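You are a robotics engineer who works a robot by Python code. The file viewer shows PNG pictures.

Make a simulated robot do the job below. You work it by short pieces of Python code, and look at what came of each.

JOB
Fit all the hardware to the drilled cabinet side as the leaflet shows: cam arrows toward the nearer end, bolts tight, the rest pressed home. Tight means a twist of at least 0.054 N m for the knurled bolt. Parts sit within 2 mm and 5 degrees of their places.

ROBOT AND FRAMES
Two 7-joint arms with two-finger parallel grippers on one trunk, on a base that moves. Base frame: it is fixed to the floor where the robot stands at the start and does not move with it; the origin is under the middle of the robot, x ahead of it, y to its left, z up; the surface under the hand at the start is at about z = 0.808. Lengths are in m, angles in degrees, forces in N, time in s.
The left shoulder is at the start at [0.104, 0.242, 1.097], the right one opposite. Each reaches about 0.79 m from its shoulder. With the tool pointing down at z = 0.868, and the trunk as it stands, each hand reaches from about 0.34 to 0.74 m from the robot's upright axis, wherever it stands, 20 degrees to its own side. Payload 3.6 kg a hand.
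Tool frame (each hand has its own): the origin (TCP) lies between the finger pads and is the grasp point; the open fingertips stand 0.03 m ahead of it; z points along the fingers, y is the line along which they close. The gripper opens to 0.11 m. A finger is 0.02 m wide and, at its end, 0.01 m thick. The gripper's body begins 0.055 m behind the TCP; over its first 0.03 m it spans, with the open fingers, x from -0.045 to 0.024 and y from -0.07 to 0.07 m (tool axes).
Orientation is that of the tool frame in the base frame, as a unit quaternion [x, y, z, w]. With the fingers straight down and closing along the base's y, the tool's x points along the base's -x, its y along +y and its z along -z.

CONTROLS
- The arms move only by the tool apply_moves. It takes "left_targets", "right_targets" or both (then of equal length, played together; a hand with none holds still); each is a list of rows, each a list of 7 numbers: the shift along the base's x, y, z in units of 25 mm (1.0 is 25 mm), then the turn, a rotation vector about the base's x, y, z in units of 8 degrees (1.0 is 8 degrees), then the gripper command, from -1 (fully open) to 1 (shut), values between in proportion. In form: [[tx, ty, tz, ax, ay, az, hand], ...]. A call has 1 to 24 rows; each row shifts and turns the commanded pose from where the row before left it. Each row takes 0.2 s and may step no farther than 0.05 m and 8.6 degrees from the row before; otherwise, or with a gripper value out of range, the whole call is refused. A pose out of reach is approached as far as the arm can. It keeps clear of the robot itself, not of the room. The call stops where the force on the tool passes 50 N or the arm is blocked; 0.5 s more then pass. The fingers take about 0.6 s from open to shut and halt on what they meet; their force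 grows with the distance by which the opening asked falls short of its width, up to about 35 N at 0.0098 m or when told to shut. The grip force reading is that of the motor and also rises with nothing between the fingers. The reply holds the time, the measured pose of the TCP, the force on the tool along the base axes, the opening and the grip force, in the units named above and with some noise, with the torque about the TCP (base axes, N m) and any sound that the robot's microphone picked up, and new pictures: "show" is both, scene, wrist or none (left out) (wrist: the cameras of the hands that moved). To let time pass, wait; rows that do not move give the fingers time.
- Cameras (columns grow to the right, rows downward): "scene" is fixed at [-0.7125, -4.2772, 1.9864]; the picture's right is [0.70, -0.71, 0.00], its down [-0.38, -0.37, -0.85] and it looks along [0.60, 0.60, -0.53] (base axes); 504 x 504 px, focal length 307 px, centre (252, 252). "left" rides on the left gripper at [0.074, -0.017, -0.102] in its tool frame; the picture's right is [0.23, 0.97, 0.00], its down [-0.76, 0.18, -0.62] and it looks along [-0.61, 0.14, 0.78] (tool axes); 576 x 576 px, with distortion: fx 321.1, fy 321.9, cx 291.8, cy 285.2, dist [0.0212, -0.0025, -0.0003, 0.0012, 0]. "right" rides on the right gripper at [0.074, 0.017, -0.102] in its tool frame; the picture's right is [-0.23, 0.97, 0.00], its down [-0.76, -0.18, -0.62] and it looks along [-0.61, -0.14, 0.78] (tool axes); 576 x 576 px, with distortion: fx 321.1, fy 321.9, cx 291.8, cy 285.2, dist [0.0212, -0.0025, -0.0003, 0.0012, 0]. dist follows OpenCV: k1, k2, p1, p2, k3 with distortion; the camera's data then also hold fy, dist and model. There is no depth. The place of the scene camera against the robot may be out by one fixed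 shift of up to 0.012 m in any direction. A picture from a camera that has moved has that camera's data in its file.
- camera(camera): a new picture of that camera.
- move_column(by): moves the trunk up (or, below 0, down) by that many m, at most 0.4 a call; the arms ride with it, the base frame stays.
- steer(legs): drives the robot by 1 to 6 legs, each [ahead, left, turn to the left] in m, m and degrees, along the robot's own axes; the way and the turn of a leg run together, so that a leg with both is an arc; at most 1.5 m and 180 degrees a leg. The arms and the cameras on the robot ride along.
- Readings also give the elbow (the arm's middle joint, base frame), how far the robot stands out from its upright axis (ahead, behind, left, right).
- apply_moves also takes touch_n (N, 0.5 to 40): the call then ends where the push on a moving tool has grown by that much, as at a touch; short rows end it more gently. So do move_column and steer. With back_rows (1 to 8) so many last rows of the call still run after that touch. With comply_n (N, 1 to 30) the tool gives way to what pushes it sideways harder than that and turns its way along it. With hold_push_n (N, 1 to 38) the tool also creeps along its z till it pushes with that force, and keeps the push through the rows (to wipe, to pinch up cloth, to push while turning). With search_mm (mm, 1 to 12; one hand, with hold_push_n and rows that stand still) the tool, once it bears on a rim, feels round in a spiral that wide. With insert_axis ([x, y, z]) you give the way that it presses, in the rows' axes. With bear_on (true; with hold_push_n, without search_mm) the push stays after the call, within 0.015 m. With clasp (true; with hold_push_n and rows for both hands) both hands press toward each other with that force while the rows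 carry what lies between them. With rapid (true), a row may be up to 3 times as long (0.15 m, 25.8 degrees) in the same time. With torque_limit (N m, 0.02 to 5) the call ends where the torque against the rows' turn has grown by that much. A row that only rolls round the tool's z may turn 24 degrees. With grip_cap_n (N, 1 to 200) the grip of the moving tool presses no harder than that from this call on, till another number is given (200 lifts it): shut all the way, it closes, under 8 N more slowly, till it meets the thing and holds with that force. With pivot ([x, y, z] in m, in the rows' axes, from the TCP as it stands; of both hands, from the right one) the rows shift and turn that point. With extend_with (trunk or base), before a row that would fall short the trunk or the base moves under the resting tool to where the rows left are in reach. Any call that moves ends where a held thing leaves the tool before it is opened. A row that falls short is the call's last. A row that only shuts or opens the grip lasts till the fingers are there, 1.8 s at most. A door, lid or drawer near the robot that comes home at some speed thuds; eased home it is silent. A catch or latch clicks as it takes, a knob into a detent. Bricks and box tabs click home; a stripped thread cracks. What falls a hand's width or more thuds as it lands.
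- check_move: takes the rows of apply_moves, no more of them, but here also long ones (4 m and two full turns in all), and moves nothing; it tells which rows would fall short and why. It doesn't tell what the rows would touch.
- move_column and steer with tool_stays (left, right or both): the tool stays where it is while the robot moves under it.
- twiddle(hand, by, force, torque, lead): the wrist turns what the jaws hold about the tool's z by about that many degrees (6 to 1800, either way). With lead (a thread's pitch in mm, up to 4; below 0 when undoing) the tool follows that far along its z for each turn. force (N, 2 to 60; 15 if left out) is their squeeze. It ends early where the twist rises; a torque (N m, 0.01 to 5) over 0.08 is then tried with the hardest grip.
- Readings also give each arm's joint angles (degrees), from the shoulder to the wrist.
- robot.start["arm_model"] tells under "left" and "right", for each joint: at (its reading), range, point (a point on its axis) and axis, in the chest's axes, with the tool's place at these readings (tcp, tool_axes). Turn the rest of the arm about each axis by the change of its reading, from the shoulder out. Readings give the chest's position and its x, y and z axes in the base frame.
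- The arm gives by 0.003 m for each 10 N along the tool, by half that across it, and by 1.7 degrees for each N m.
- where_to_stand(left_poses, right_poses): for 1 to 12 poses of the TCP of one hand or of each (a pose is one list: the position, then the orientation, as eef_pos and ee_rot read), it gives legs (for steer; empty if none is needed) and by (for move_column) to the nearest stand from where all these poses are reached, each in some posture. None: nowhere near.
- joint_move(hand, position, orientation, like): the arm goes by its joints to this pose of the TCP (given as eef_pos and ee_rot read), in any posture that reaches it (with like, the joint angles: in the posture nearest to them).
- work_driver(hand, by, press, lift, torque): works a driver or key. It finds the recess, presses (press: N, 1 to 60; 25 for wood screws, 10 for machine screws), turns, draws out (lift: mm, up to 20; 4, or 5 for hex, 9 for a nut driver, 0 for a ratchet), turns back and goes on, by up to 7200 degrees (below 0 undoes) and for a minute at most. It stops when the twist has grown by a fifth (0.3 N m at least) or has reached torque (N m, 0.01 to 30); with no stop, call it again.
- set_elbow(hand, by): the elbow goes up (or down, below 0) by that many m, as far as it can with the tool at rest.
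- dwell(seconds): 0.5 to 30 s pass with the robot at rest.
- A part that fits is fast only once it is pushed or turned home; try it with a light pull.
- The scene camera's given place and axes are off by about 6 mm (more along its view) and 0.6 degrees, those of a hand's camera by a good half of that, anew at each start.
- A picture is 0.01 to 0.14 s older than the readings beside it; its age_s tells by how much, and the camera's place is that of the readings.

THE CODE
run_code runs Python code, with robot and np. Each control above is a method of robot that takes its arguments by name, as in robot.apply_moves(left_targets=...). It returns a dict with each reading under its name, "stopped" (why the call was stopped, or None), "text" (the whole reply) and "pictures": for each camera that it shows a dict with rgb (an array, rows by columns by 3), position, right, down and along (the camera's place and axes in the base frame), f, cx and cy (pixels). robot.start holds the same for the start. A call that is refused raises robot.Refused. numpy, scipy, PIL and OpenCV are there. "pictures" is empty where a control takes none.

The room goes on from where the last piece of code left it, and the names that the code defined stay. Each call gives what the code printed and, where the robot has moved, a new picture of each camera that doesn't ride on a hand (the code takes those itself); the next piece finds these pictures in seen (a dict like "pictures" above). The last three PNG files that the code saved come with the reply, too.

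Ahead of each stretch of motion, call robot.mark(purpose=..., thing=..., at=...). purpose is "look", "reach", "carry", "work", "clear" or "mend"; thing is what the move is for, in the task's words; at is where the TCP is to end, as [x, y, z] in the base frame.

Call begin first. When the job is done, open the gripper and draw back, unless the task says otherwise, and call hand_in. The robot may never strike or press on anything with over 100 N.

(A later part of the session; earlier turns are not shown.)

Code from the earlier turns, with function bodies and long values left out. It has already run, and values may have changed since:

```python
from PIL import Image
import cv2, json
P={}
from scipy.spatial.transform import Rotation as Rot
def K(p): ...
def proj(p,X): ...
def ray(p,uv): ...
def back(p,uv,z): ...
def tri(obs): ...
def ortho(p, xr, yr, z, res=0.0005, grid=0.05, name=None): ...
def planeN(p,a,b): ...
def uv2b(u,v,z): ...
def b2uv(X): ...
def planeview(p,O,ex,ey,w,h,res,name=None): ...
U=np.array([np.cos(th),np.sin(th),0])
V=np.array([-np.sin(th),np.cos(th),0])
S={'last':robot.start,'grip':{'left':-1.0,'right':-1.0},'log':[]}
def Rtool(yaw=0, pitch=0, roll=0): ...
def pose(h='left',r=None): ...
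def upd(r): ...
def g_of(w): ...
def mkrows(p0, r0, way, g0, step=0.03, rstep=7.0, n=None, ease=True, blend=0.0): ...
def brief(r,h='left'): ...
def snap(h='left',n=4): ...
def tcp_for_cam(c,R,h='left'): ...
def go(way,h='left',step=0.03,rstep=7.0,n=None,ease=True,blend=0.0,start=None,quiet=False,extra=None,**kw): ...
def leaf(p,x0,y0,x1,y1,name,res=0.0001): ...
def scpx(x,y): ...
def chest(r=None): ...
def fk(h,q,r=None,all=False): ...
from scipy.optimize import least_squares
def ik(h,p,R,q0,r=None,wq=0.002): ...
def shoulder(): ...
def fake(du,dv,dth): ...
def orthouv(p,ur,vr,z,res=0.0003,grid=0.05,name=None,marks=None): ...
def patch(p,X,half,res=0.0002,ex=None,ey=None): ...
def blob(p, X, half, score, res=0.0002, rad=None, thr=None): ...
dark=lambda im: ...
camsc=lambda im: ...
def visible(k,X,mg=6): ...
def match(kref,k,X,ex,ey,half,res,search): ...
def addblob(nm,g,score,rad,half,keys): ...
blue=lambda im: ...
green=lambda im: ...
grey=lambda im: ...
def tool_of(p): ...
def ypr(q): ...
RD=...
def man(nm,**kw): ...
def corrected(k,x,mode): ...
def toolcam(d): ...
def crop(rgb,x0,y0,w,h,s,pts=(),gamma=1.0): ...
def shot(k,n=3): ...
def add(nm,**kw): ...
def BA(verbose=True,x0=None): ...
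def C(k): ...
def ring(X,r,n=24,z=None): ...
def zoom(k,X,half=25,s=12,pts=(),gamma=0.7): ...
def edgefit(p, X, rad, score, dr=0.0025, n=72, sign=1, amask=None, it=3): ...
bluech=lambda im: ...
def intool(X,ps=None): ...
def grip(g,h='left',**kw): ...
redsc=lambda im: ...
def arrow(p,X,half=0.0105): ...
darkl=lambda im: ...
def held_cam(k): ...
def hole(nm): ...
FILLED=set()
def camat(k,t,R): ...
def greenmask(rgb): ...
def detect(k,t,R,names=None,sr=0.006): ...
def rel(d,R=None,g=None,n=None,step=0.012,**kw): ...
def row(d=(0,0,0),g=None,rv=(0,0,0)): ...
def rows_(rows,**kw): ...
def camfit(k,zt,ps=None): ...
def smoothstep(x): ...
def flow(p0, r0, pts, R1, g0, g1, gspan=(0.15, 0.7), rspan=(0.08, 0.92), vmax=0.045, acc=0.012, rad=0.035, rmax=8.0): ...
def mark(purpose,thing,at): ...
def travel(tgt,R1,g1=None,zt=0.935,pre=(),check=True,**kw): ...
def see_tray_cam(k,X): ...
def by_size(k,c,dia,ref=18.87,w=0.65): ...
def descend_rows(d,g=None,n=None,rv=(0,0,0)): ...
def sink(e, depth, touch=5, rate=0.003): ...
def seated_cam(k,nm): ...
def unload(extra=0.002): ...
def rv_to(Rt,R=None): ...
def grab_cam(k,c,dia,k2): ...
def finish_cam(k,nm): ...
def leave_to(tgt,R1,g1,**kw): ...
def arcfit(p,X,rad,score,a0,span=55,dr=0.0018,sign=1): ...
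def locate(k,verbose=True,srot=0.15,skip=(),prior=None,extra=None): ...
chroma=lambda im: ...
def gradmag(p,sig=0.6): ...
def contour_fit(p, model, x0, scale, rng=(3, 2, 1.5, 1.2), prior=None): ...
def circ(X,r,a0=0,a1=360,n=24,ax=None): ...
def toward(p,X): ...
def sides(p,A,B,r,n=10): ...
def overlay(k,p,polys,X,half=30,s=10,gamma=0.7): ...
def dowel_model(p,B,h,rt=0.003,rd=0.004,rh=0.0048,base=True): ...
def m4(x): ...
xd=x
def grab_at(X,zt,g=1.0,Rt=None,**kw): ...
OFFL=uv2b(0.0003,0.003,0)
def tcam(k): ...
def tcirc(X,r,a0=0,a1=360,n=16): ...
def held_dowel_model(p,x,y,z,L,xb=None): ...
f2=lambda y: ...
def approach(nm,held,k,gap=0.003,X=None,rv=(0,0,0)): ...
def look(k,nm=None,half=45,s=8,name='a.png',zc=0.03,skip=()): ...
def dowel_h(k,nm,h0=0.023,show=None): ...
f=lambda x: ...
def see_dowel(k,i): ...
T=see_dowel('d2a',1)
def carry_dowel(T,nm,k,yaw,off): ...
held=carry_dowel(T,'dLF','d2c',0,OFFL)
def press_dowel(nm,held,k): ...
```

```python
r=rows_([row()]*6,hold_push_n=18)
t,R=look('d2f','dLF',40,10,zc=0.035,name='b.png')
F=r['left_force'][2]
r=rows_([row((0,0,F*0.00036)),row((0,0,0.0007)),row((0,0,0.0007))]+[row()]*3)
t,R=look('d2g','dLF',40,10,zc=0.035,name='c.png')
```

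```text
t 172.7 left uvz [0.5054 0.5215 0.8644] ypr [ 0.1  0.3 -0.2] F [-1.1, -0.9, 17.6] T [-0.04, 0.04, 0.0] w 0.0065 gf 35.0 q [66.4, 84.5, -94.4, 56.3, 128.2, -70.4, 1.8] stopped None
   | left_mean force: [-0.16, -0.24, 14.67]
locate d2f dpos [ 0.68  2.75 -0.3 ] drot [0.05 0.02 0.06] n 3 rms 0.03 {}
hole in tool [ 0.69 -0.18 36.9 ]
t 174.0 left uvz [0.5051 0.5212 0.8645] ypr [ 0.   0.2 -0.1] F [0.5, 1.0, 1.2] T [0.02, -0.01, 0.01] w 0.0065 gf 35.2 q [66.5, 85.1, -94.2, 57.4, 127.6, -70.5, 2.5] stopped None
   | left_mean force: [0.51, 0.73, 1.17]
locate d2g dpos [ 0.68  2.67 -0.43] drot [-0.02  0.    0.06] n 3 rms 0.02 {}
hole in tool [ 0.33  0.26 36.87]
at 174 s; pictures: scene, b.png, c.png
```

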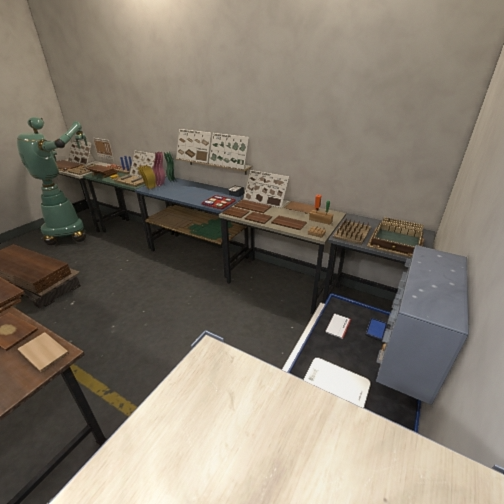

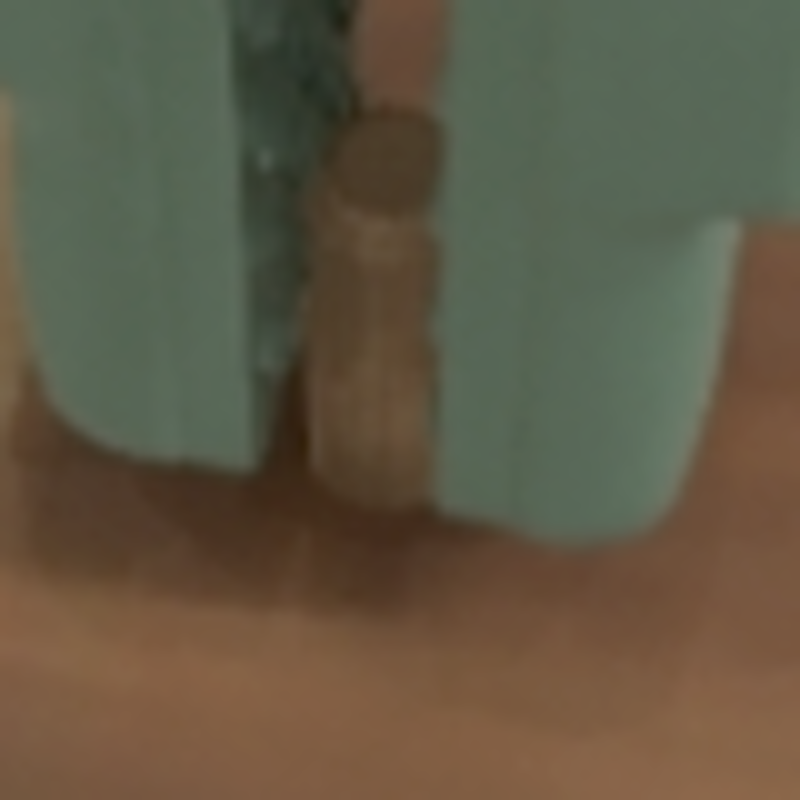

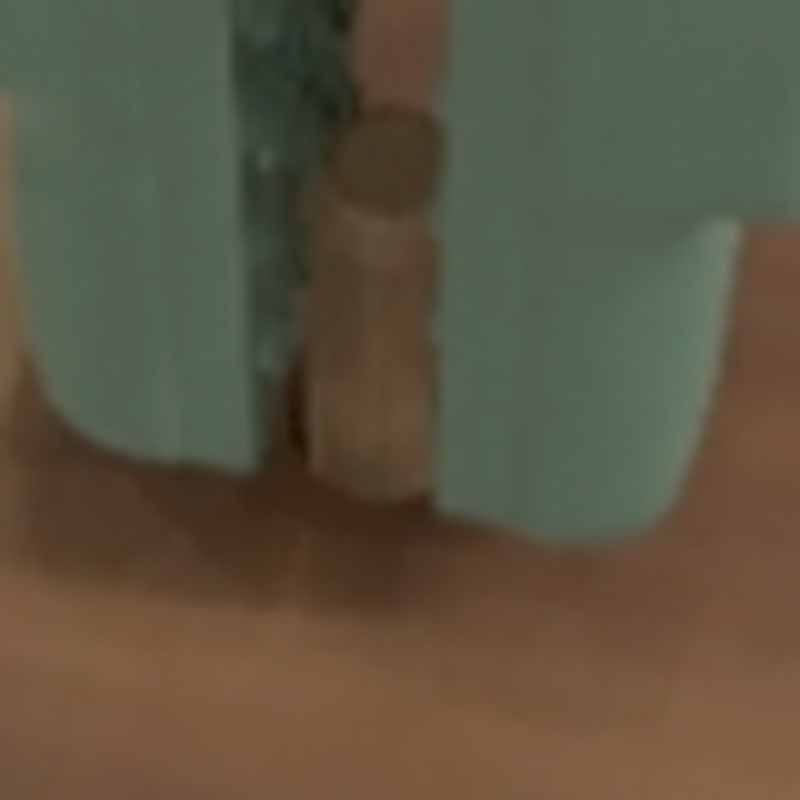

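```python
r=rows_([row((0,0,0.001))]*2+[row()]*3)
t,R=look('d2h','dLF',40,10,zc=0.035,name='c.png')
```

```text
t 175.1 left uvz [0.5055 0.5214 0.8675] ypr [ 0.1  0.1 -0.2] F [0.3, 0.0, -0.4] T [-0.02, 0.01, 0.02] w 0.0065 gf 35.3 q [66.7, 85.2, -94.0, 57.5, 127.6, -71.0, 2.8] stopped None
   | left_mean force: [0.33, 0.74, -0.31]
locate d2h dpos [ 0.63  2.55 -1.15] drot [ 0.11  0.02 -0.05] n 3 rms 0.05 {}
hole in tool [ 0.56  0.17 39.15]
at 175 s; pictures: scene, c.png
```

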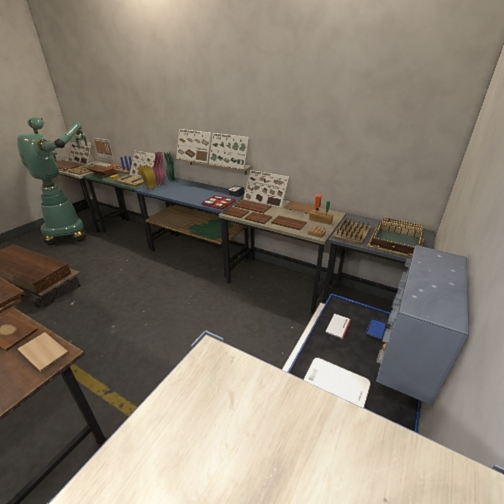

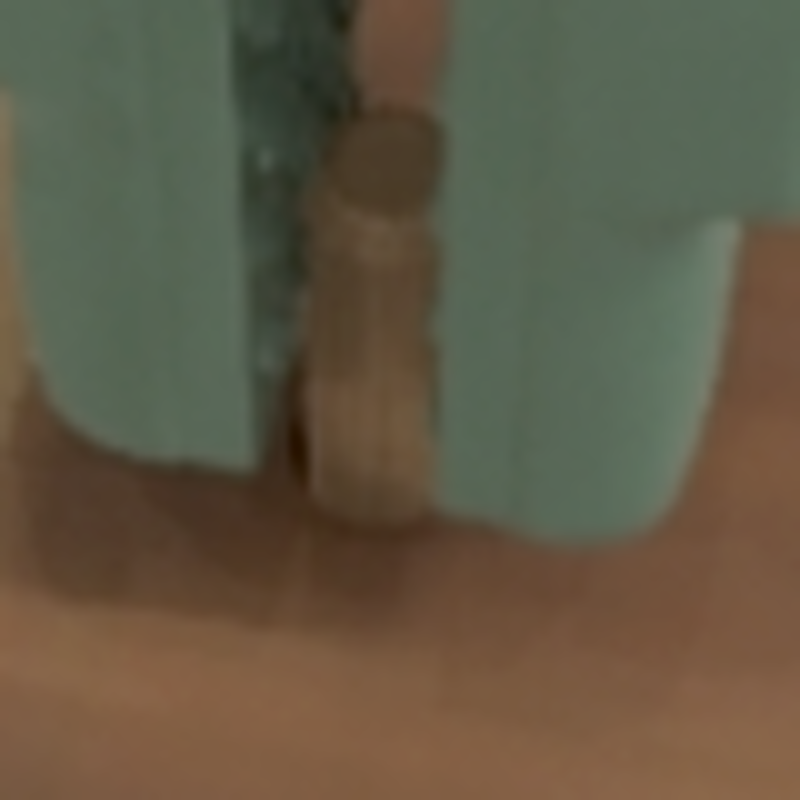

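```python
r=rows_([row((0,0,-0.002))]*2+[row(),row(g=g_of(0.018))])
t,R=look('d2i','dLF',40,10,zc=0.035,name='c.png'); im=dowel_h('d2i','dLF'); FILLED.add('dLF')
mark('reach','dowel',uv2b(0.4135,-0.120,0.858))
r=travel(uv2b(0.4133,-0.1203,0.888),Rtool(-20),g_of(0.022))
T=see_dowel('d3a',2)
```

```text
t 176.3 left uvz [0.5061 0.5208 0.8608] ypr [ 0.1  0.1 -0.1] F [-0.5, -0.2, 0.9] T [0.01, -0.02, 0.01] w 0.0186 gf 0.1 q [66.1, 84.6, -94.2, 56.8, 127.9, -70.3, 2.2] stopped None
   | left_mean force: [0.07, -0.07, 1.39]
locate d2i dpos [0.47 3.28 0.77] drot [-0.02 -0.02 -0.11] n 3 rms 0.04 {}
hole in tool [1.000e+00 1.000e-02 3.437e+01]
d2i dowel height 22.57 0.17
t 180.7 left uvz [ 0.4127 -0.1205  0.8889] ypr [-19.7   0.1   0.1] F [0.1, -0.3, 0.0] T [-0.02, -0.03, 0.01] w 0.0214 gf 0.1 q [75.6, 25.5, -92.4, 108.7, 100.4, -103.1, 112.4] stopped None
[412.9  -40.85 820.69   2.42] 0.16 top in tool [-3.000e-02 -4.500e-01  4.558e+01]
at 181 s; pictures: scene, c.png, a.png
```

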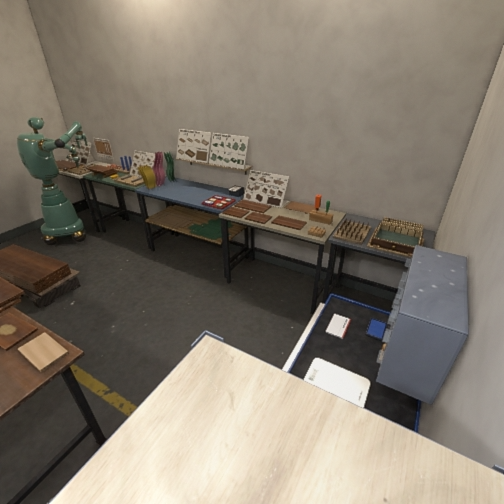

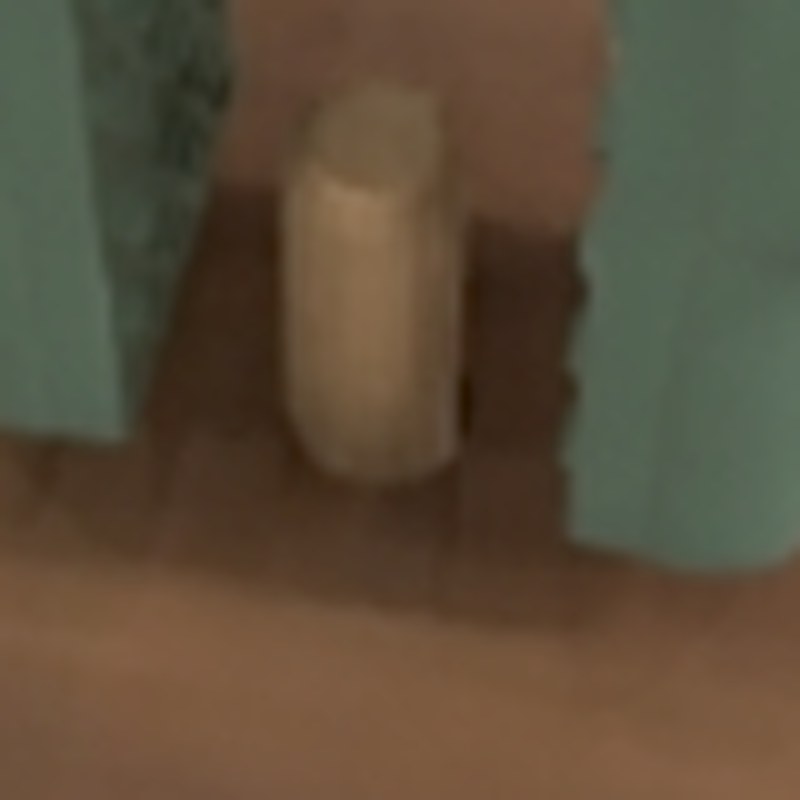

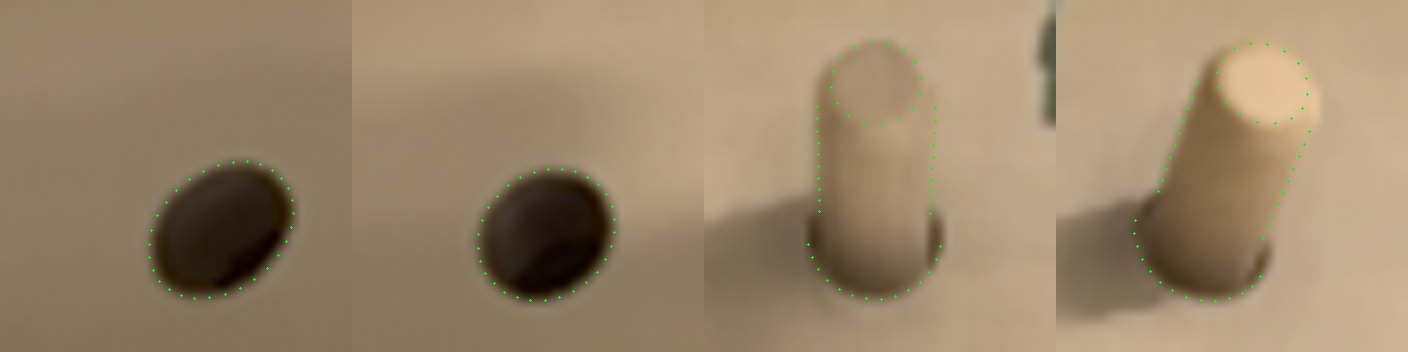

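```python
assert np.abs(intool(T)[:2]).max()<0.004
held=carry_dowel(T,'dMN','d3c',0,uv2b(0.001,0.002,0))
```

```text
t 182.4 left uvz [ 0.4125 -0.12    0.8581] ypr [-19.7   0.1   0. ] F [-0.6, 0.1, 1.3] T [-0.04, 0.0, 0.01] w 0.0064 gf 35.0 q [71.8, 25.0, -93.1, 105.6, 95.3, -100.3, 109.4] stopped None
   | left_mean force: [-0.11, -0.38, 0.65]
t 185.7 left uvz [0.4409 0.2519 0.899 ] ypr [-0.1 -0.2 -0.1] F [0.0, -0.4, -0.2] T [0.03, 0.0, 0.02] w 0.0064 gf 34.9 q [68.3, 90.8, -88.3, 121.1, 98.7, -79.5, 71.1] stopped None
locate d3c dpos [2.03 2.72 1.38] drot [ 0.05  0.22 -0.2 ] n 11 rms 0.11 {}
hole in tool [ 0.64 -0.64 73.19] ['dMN', 'bN', 'r1N', 'r1F', 'r2N', 'r2F', 'h2a', 'h2b', 'pN3', 'pN4', 'pN5']
top x, y, bottom x [ 0.15 -0.11  0.49] 0.09812511442004025
at 186 s; pictures: scene, a.png
```

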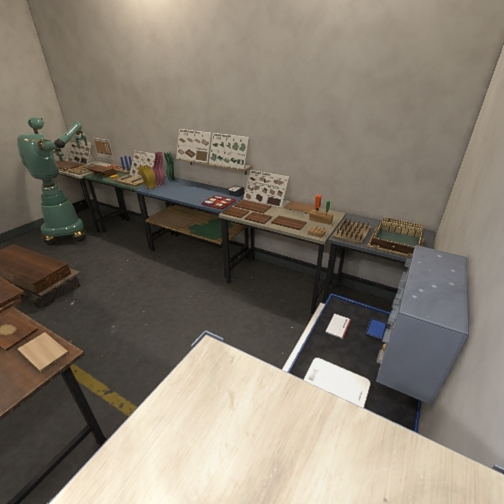

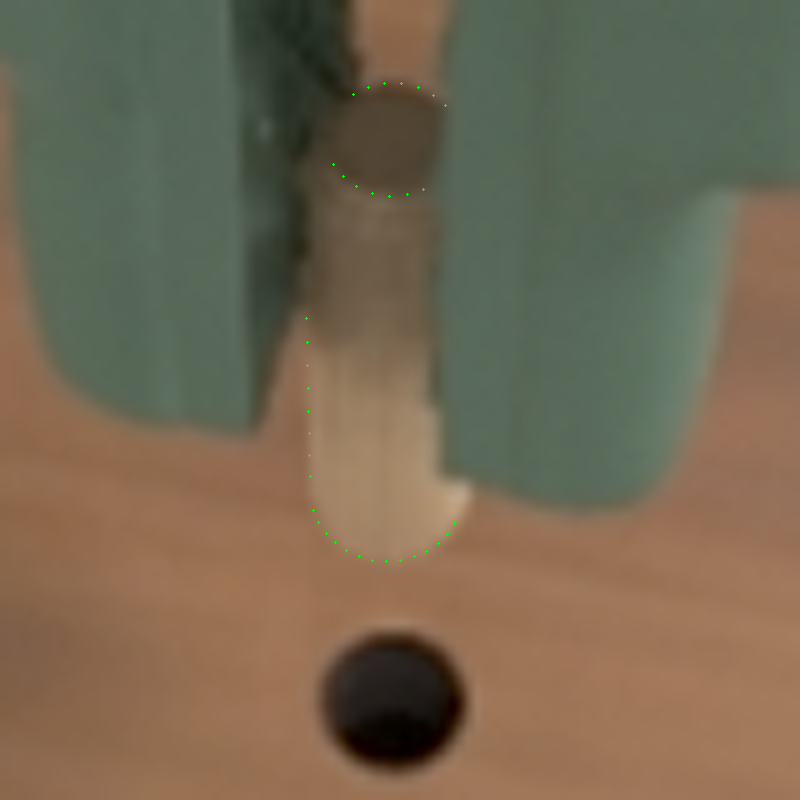

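```python
def unload(extra=0.002,c=0.00042):
    F=S['last']['left_force'][2]; return [row((0,0,(max(F,0)*c+extra)))]
def finish_dowel(nm,k):
    r=rows_([row()]*5,hold_push_n=16)
    r=rows_(unload(-0.0003)+[row(g=g_of(0.018))])
    t,R=look(k+'i',nm,40,10,zc=0.035,name='c.png'); dowel_h(k+'i',nm); FILLED.add(nm)
held[0]=0.0004
z=press_dowel('dMN',held,'d3')
if z<39.5:
    finish_dowel('dMN','d3')
    mark('reach','dowel',uv2b(0.4133,-0.160,0.858))
    r=travel(uv2b(0.4130,-0.1605,0.888),Rtool(-20),g_of(0.022),zt=0.925)
    T=see_dowel('d4a',3)
```

```text
t 186.6 left uvz [0.4406 0.2523 0.8793] ypr [-0.1 -0.5 -0.1] F [-0.9, -1.5, -0.7] T [-0.01, 0.01, -0.02] w 0.0064 gf 35.3 q [66.1, 89.0, -89.7, 119.1, 95.3, -75.8, 70.5] stopped None
locate d3d dpos [2.25 2.44 0.08] drot [-0.    0.09  0.05] n 10 rms 0.09 {}
left to go [-0.29 -0.64 -2.48]
t 188.3 left uvz [0.44   0.2525 0.8645] ypr [-0.1 -0.3 -0.2] F [0.5, -0.5, 4.8] T [-0.03, -0.02, 0.04] w 0.0064 gf 34.8 q [64.6, 87.6, -90.6, 117.7, 92.9, -73.1, 70.1] stopped None
locate d3e dpos [2.12 1.32 0.37] drot [0.13 0.11 0.05] n 7 rms 0.09 {}
hole in tool [ 0.22  0.21 37.67]
t 189.6 left uvz [0.44   0.2524 0.8644] ypr [-0.1 -0.3 -0.2] F [-0.4, 0.3, 14.6] T [0.01, 0.03, 0.0] w 0.0064 gf 34.9 q [64.4, 87.6, -90.5, 117.5, 92.8, -73.0, 70.0] stopped None
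   | left_mean force: [-0.87, 0.57, 13.65]
t 190.3 left uvz [0.44   0.2522 0.8642] ypr [-0.1 -0.3 -0.2] F [-0.5, -1.4, 0.0] T [0.0, 0.01, 0.01] w 0.0181 gf 0.1 q [64.4, 87.6, -90.4, 117.7, 92.8, -73.3, 70.4] stopped None
locate d3i dpos [2.12 1.47 0.29] drot [0.14 0.08 0.03] n 7 rms 0.08 {}
hole in tool [ 0.26  0.37 37.29]
d3i dowel height 22.67 0.42
t 193.5 left uvz [ 0.4137 -0.1619  0.8877] ypr [-20.   -0.1  -0. ] F [-0.7, -0.5, 1.0] T [-0.03, -0.01, 0.02] w 0.0227 gf 0.1 q [74.8, 17.8, -90.8, 101.0, 101.1, -105.1, 112.7] stopped None
Traceback (most recent call last):
  File "code86", line 14, in <module>
    T=see_dowel('d4a',3)
  File "code79", line 20, in see_dowel
    x,e=contour_fit(p,m,[xd[0]+du,xd[1]+dv,xd[2],xd[3]],np.array([1e-3]*3+[1e-2]),rng=(4,3,2,1.5,1.2),prior=(xd[:4],np.array([0.003,0.003,0.0015,0.005])))
        ~~~~~~~~~~~^^^^^^^^^^^^^^^^^^^^^^^^^^^^^^^^^^^^^^^^^^^^^^^^^^^^^^^^^^^^^^^^^^^^^^^^^^^^^^^^^^^^^^^^^^^^^^^^^^^^^^^^^^^^^^^^^^^^^^^^^^^^^^^^^^^^^^^
  File "code65", line 18, in contour_fit
    so=least_squares(f,x/scale,loss='cauchy',f_scale=0.35); x=so.x*scale
  File "code65", line 16, in f
    r_=((np.vstack([proj(p,q) for q in model(y*scale)])-E)*N).sum(1)*w
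         ~~~~~~~~~~~~~~~~~~~~~~~~~~~~~~~~~~~~~~~~~~~~~~^~
ValueError: operands could not be broadcast together with shapes (110,2) (140,2)
at 194 s; pictures: scene, b.png, c.png
```

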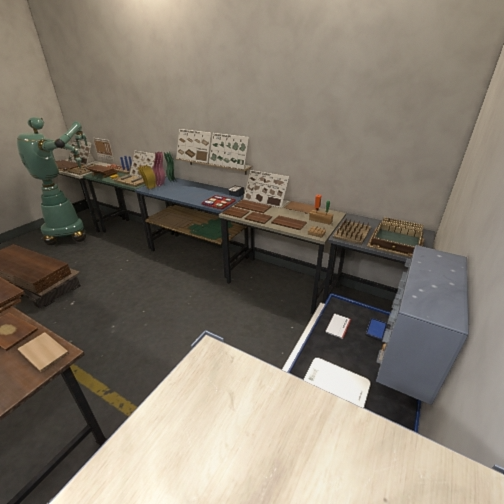

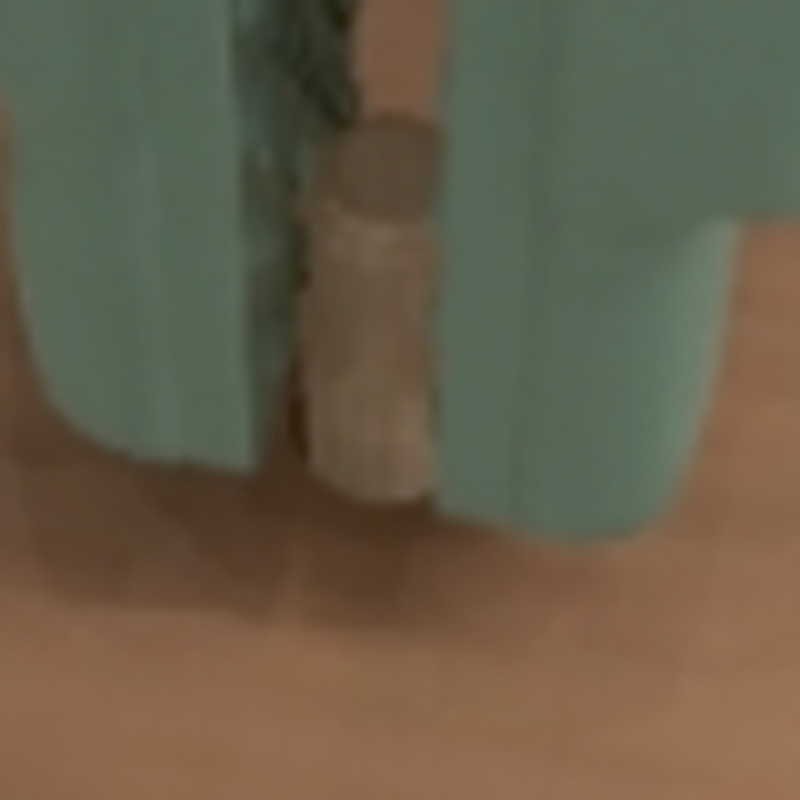

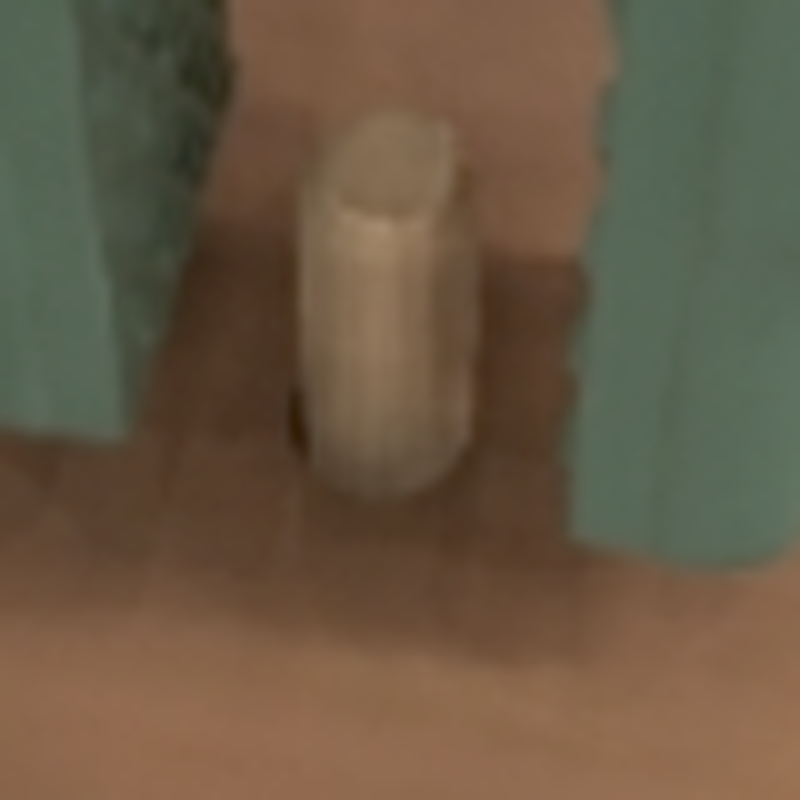

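```python
def see_dowel(k,i,new=True):
    if new: shot(k)
    p=C(k); js=[j for j in range(4) if 25<proj(p,uv2b(xd[0],xd[1]-0.04*j,xd[2]))[0][0]<550]
    def m(x):
        out=[]
        for j in js:
            B=uv2b(x[0],x[1],x[2])-0.04*j*(V*np.cos(x[3])+U*np.sin(x[3]))
            if j>=i: out+=dowel_model(p,B,0.02263,0.00287,0.00381,0.00469)
            else: out.append(circ(B,0.0046,n=30))
        return out
    best=None
    for du in(-0.0015,0,0.0015):
        for dv in(-0.0015,0,0.0015):
            x,e=contour_fit(p,m,[xd[0]+du,xd[1]+dv,xd[2],xd[3]],np.array([1e-3]*3+[1e-2]),rng=(4,3,2,1.5,1.2),prior=(xd[:4],np.array([0.003,0.003,0.0015,0.005])))
            if best is None or e<best[1]: best=(x,e)
    x,e=best
    T=uv2b(x[0],x[1],x[2]+0.02263)-0.04*i*(V*np.cos(x[3])+U*np.sin(x[3])); print(np.round(x*1000,2),round(e,2),'top in tool',np.round(intool(T)*1000,2))
    Image.fromarray(np.hstack([overlay(k,p,m(x),uv2b(x[0],x[1]-0.04*j,x[2]+0.01),22,8) for j in js])).save('b.png')
    return T
T=see_dowel('d4a',3,False); print(b2uv(S['last']['left_elbow']))
assert np.abs(intool(T)[:2]).max()<0.004
held=carry_dowel(T,'dMF','d4c',0,uv2b(0.002,0.002,0))
```

```text
[413.4  -40.12 820.12   1.16] 0.16 top in tool [ 0.92  1.57 44.95]
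[0.43249666 0.12672938 1.1062    ]
t 195.2 left uvz [ 0.4121 -0.1588  0.8587] ypr [-20.   -0.1  -0. ] F [0.2, 0.2, 0.0] T [0.0, 0.0, 0.02] w 0.0063 gf 35.4 q [71.2, 17.7, -91.5, 98.7, 96.3, -102.3, 109.8] stopped None
   | left_mean force: [0.0, -0.1, 0.07]
t 198.6 left uvz [0.505  0.2521 0.8972] ypr [-0.4  0.3  0.4] F [-0.9, 0.0, -0.2] T [-0.04, -0.05, 0.01] w 0.0063 gf 35.0 q [67.2, 81.9, -82.4, 107.6, 102.9, -83.9, 66.7] stopped None
locate d4c dpos [1.47 2.28 0.8 ] drot [-0.05  0.27  0.05] n 11 rms 0.08 {}
hole in tool [ 0.87 -0.86 70.79] ['dMF', 'r1F', 'r2F', 'bump', 'pF1', 'pF2', 'pF3', 'pN4', 'pF4', 'pN5', 'pF5']
top x, y, bottom x [-0.01 -0.17  0.23] 0.18586860199251815
at 199 s; pictures: scene, b.png, a.png
```

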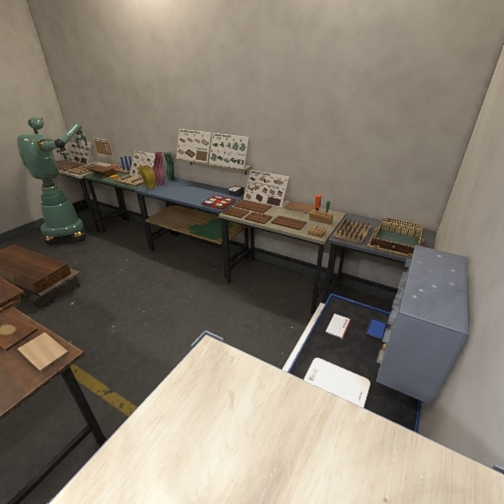

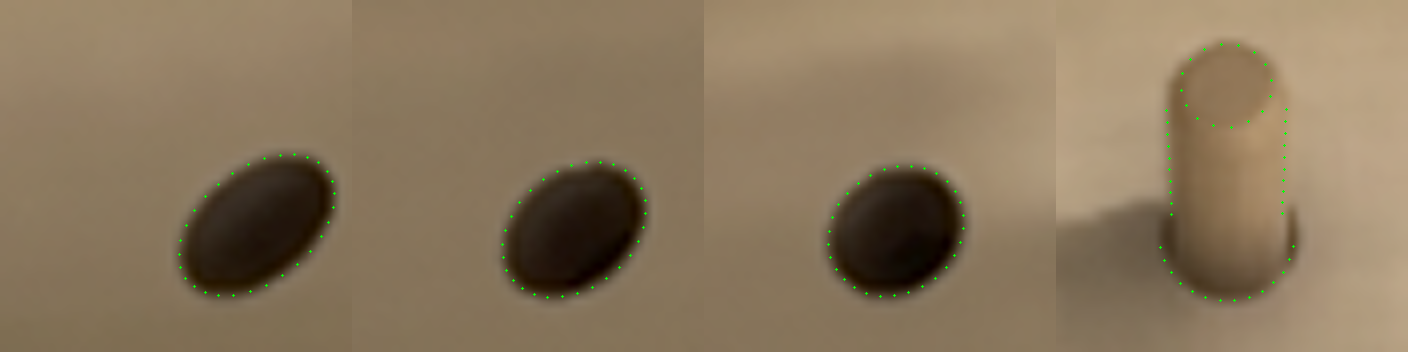

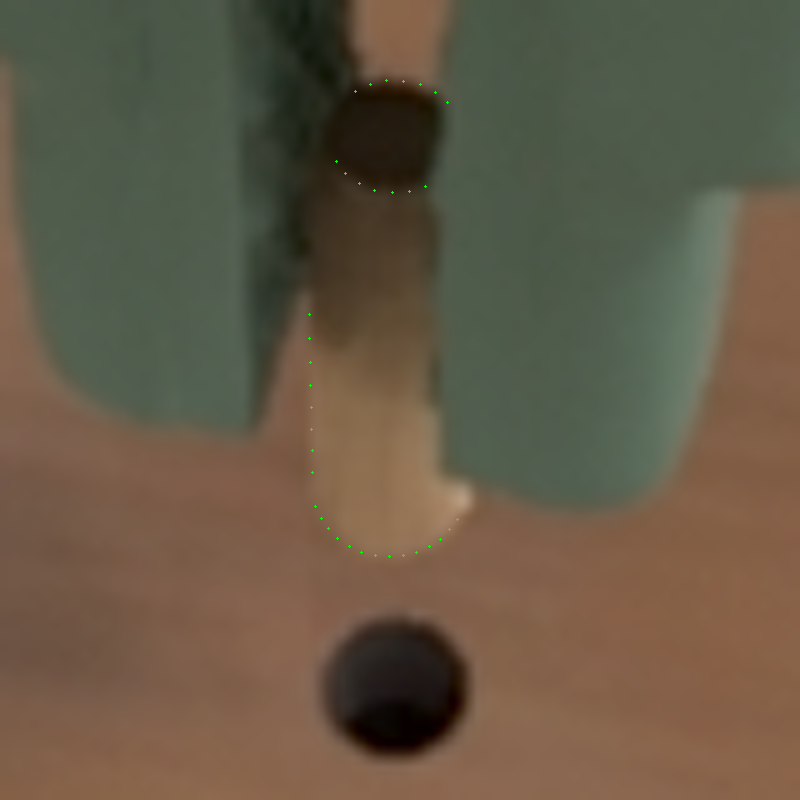

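```python
z=press_dowel('dMF',held,'d4')
if z<39.5:
    finish_dowel('dMF','d4')
    mark('reach','pin',uv2b(0.4585,-0.040,0.852))
    r=travel(uv2b(0.4583,-0.0403,0.882),Rtool(-20),g_of(0.026),zt=0.925)
    shot('n1a')
    Image.fromarray(crop(P['n1a']['rgb'],0,0,576,400,2,(),0.8)[::-1,::-1]).save('a.png')
    Image.fromarray(np.hstack([zoom('n1a',uv2b(0.4585,-0.04-0.04*j,0.828),22,8) for j in range(4)])).save('b.png')
```

```text
t 199.4 left uvz [0.5042 0.2516 0.8804] ypr [-0.4  0.2  0.4] F [-0.2, 1.0, 0.2] T [0.01, -0.02, 0.0] w 0.0063 gf 34.7 q [65.3, 80.8, -83.2, 106.3, 100.5, -81.0, 66.0] stopped None
locate d4d dpos [1.77 2.33 0.96] drot [-0.07  0.12  0.06] n 9 rms 0.06 {}
left to go [-0.13 -0.1  -4.46]
t 201.2 left uvz [0.5045 0.2502 0.8633] ypr [-0.4  0.3  0.4] F [1.1, 1.6, 4.3] T [0.09, -0.03, 0.03] w 0.0063 gf 35.1 q [63.6, 79.5, -83.8, 104.7, 98.3, -78.2, 65.2] stopped None
locate d4e dpos [1.16 3.78 1.13] drot [-0.09  0.25  0.11] n 9 rms 0.1 {}
hole in tool [ 0.05 -0.18 37.23]
t 202.4 left uvz [0.5044 0.25   0.8632] ypr [-0.2  0.6  0.4] F [0.0, 1.1, 15.4] T [0.0, 0.0, -0.01] w 0.0063 gf 34.5 q [63.4, 79.6, -83.7, 104.7, 98.0, -77.8, 65.1] stopped None
   | left_mean force: [0.43, 0.49, 13.22]
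t 203.5 left uvz [0.5031 0.2511 0.8637] ypr [-0.4  0.4  0.1] F [-0.1, -0.6, -0.1] T [-0.01, -0.04, 0.02] w 0.0186 gf 0.0 q [63.2, 79.9, -83.7, 105.0, 98.1, -77.3, 64.8] stopped None
locate d4i dpos [1.41 2.96 0.22] drot [0.19 0.1  0.09] n 9 rms 0.07 {}
hole in tool [-0.96 -0.22 36.73]
d4i dowel height 23.35 0.1
t 206.2 left uvz [ 0.4592 -0.0401  0.8818] ypr [-19.5  -0.2  -0. ] F [-0.3, -0.7, -0.3] T [0.02, -0.03, 0.05] w 0.0255 gf 0.1 q [71.8, 39.5, -87.6, 110.0, 98.9, -101.5, 98.7] stopped None
at 206 s; pictures: scene, c.png, a.png, b.png
```

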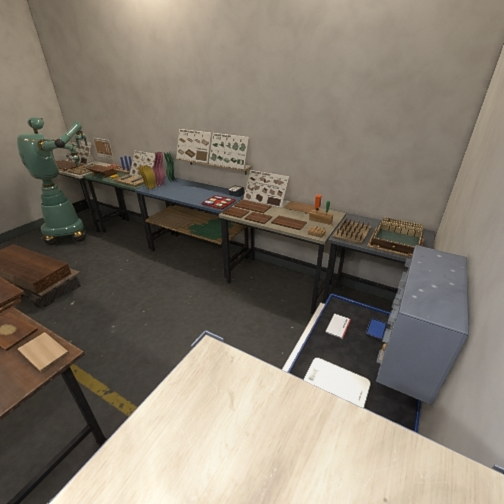

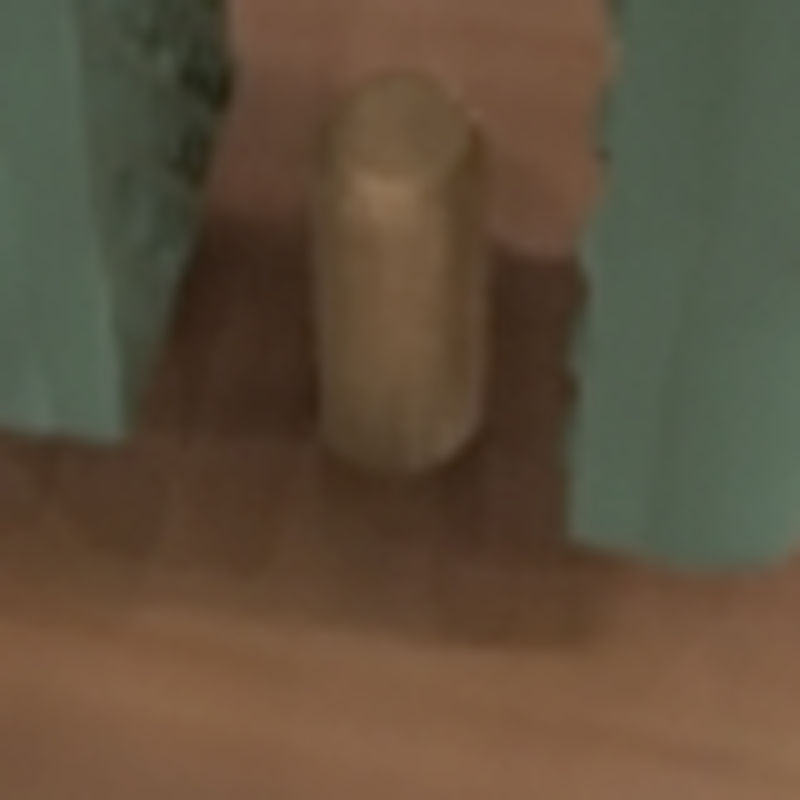

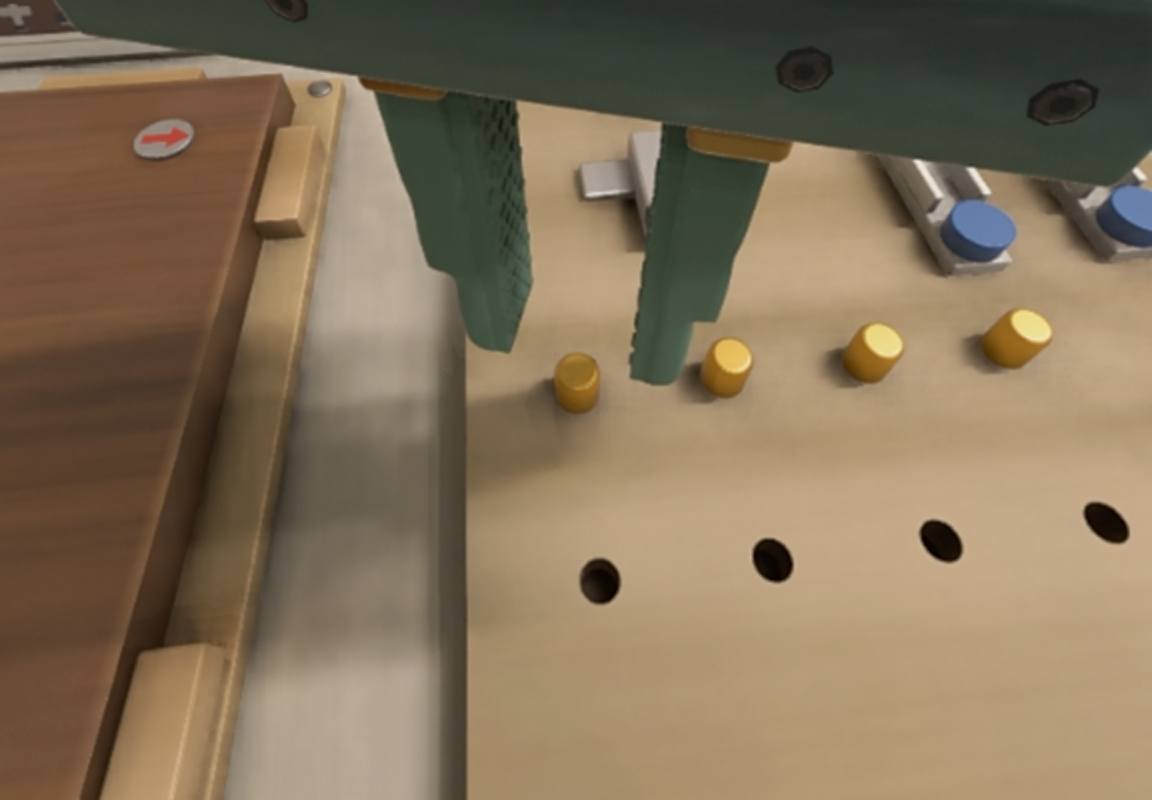

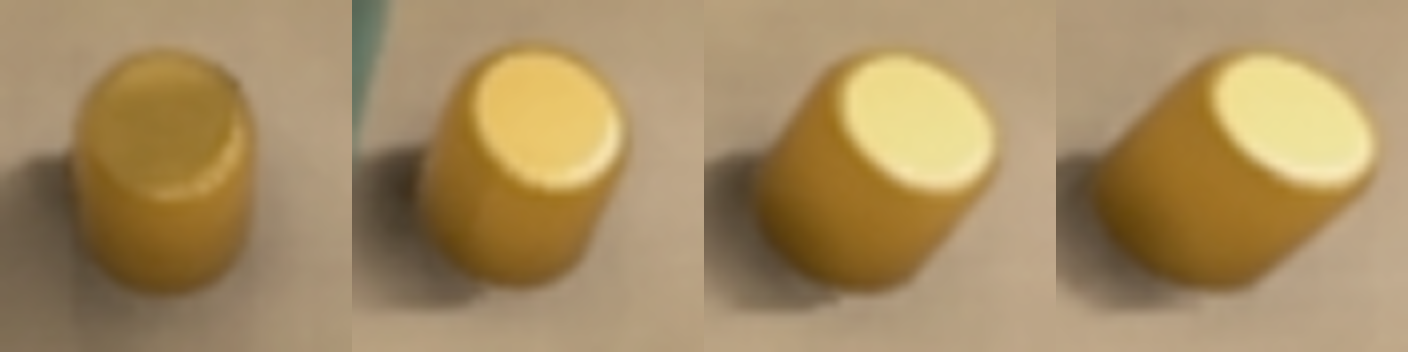

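```python
ZT=0.8207
TM={'td%d'%j:(uv2b(0.4135,-0.0403-0.04*j,ZT),0.0046) for j in range(4)}
def locate_tray(k,verbose=True,sr=0.006):
    t0,Ra=RD[k]; t,R=t0,Ra
    for it in range(2):
        p=camat(k,t,R); X=[];ob=[];names=[]
        gm=cv2.dilate(cv2.morphologyEx(greenmask(p['rgb']).astype(np.uint8),cv2.MORPH_OPEN,np.ones((5,5))),np.ones((3,3)))
        for nm,(H,rad) in TM.items():
            uv=proj(p,ring(H,rad+0.0015,12))
            if uv.min()<2 or uv[:,0].max()>573 or (uv[:,1]>305+uv[:,0]*0.145).any() or gm[uv[:,1].astype(int),uv[:,0].astype(int)].any(): continue
            try: c0,rb,*_=blob(p,H,rad+sr,dark,rad=rad); c,rr_,e=edgefit(p,c0,rb,darkl,dr=0.0012)
            except Exception: continue
            if abs(rr_-rad)<0.0006 and np.linalg.norm(c-H)<sr and e<0.25: X.append(H); ob.append(proj(p,c)[0]); names.append(nm)
        if not X: print('no tray holes seen'); P[k]['loc']=(t,R); return t,R
        X=np.array(X); ob=np.array(ob)
        def mk(x): return t0+x[:3]*1e-3,Rot.from_rotvec(np.radians(x[3:]))*Ra
        def f(x): return np.r_[((proj(camat(k,*mk(x)),X)-ob)/0.15).ravel(),x[:3]/1.2,x[3:5]/0.15,x[5]/0.3]
        s=least_squares(f,np.zeros(6),loss='soft_l1'); t,R=mk(s.x)
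    res=proj(camat(k,t,R),X)-ob
    if verbose: print('tray',k,'dpos',np.round(b2uv(s.x[:3]),2),'drot',np.round(b2uv(s.x[3:]),2),names,'rms',round(float(np.sqrt((res**2).mean())),2))
    P[k]['loc']=(t,R); return t,R
t,R=locate_tray('n1a'); p=camat('n1a',t,R)
def pin_model(p,B,h,r,rb):
    a=toward(p,B)
    return [circ(B+[0,0,h-0.0006],r-0.0004,a+100,a+260,12),circ(B+[0,0,0.0005],rb,a-75,a+75,12)]+sides(p,B+[0,0,0.002],B+[0,0,h-0.002],r,6)
pb=dict(p); pb['rgb']=np.repeat(np.clip(255*(p['rgb'][...,2:3]/(p['rgb'][...,0:1]+10.))**2,0,255),3,2)
m=lambda x:sum([pin_model(p,uv2b(x[0],x[1]-0.04*j,ZT),x[2],x[3],x[3]-0.0002) for j in range(4)],[])
x,e=contour_fit(pb,m,[0.4585,-0.0403,0.013,0.006],np.array([1e-3]*4),rng=(4,3,2,1.5,1.2)); print(np.round(x*1000,2),e)
Image.fromarray(np.hstack([overlay('n1a',p,m(x),uv2b(x[0],x[1]-0.04*j,ZT+0.006),22,8) for j in range(4)])).save('a.png')
xp=x; print(np.round(intool(uv2b(x[0],x[1],ZT+x[2]),(t,R))*1000,2))
leaf(P['L2'],1265,188,1360,250,'b.png',0.00004)
```

```text
tray n1a dpos [-0.02 -0.43 -0.84] drot [ 0.04 -0.01  0.11] ['td0', 'td1', 'td2', 'td3'] rms 0.02
[458.3  -40.21  14.48   5.89] 0.1426275272627266
[ 7.300e-01 -3.000e-02  4.578e+01]
at 206 s; pictures: a.png, b.png
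```

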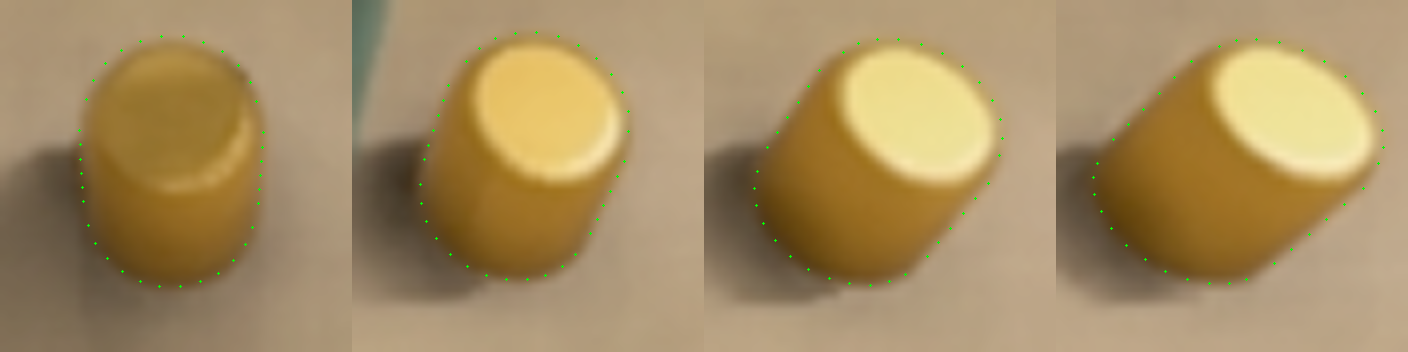

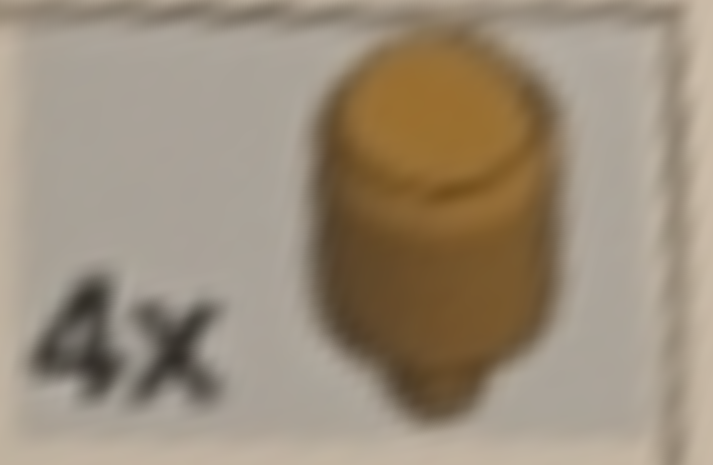

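```python
def grab_loc(k,X,zt,g=1.0,yaw=None,xt=0.0,**kw):
    t,R=P[k]['loc']; Rt=Rtool(ypr(R)[0] if yaw is None else yaw); d=np.array(X)-(t+Rt.apply([xt,-0.00015,zt]))
    return rows_(descend_rows(d,rv=rv_to(Rt,R))+[row(),row(g=g)],**kw)
PH=0.0143
def held_pin_model(p,x,y,z,xb):
    T=np.array([x,y,z]); B=np.array([xb,y,z+PH]); sd=[s for s in sides(p,T+(B-T)*0.55,B-(B-T)*0.1,0.00575,5) if s[0,1]>0]
    return [tcirc(T+[0,0,0.0005],0.0053,140,215,8),tcirc(B-[0,0,0.0005],0.0056,-45,75,14)]
def carry_pin(k0,X,nm,k,yaw,off):
    r=grab_loc(k0,X,0.0162); assert 0.009<r['left_width']<0.013 and r['left_finger_force']>25
    shot(k+'g'); tg,Rg=locate_tray(k+'g'); pin_tool=intool(X,(tg,Rg)); print('pin top in tool, by tray',np.round(pin_tool*1000,2))
    mark('carry','pin',hole(nm)+[0,0,0.0305])
    r=travel(hole(nm)+[0,0,0.064]-off,Rtool(yaw),zt=0.935)
    shot(k); S['k']=k; t,R=locate(k); print('hole in tool',np.round(intool(hole(nm),(t,R))*1000,2),list(P[k]['det']))
    p=tcam(k); f=lambda x:held_pin_model(p,x[0],-0.00015,pin_tool[2],x[1])
    x,e=contour_fit(p,f,[pin_tool[0]]*2,np.array([1e-3]*2),rng=(3,2,1.5)); print('top x, bottom x',np.round(x*1000,2),e)
    Image.fromarray(np.hstack([overlay(k,p,f(x),[0,0,0.03],35,10),overlay(k+'g',tcam(k+'g'),f(x),[0,0,0.03],35,10)])).save('a.png')
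    return pin_tool,x
pt,x=carry_pin('n1a',uv2b(xp[0],xp[1],ZT+PH),'pN2','n1c',0,uv2b(0.001,0.0028,0))
```

```text
t 207.9 left uvz [ 0.4575 -0.0391  0.8517] ypr [-19.6   0.1  -0.3] F [-0.2, 0.2, 1.5] T [-0.02, -0.01, -0.01] w 0.0104 gf 34.7 q [68.0, 39.0, -87.7, 107.6, 93.5, -97.8, 95.9] stopped None
   | left_mean force: [-0.15, 0.19, 0.32]
tray n1cg dpos [ 1.   -0.79  0.21] drot [-0.02 -0.    0.22] ['td0', 'td1', 'td2'] rms 0.02
pin top in tool, by tray [ 0.11 -0.28 16.92]
t 211.6 left uvz [0.4276 0.4278 0.8932] ypr [-0.2 -0.3  0.6] F [-0.3, 2.0, -0.5] T [-0.02, 0.01, 0.01] w 0.0104 gf 35.1 q [67.8, 103.4, -94.8, 100.4, 108.4, -66.6, 30.2] stopped None
locate n1c dpos [0.25 1.63 0.04] drot [-0.08  0.1  -0.12] n 10 rms 0.06 {}
hole in tool [-1.250e+00 -6.000e-02  6.603e+01] ['h1a', 'h1b', 'h2a', 'ka', 'kb', 'pN1', 'pN2', 'pN3', 'pN4', 'pN5']
top x, bottom x [0.6  0.68] 0.07661841249990495
at 212 s; pictures: scene, a.png
```

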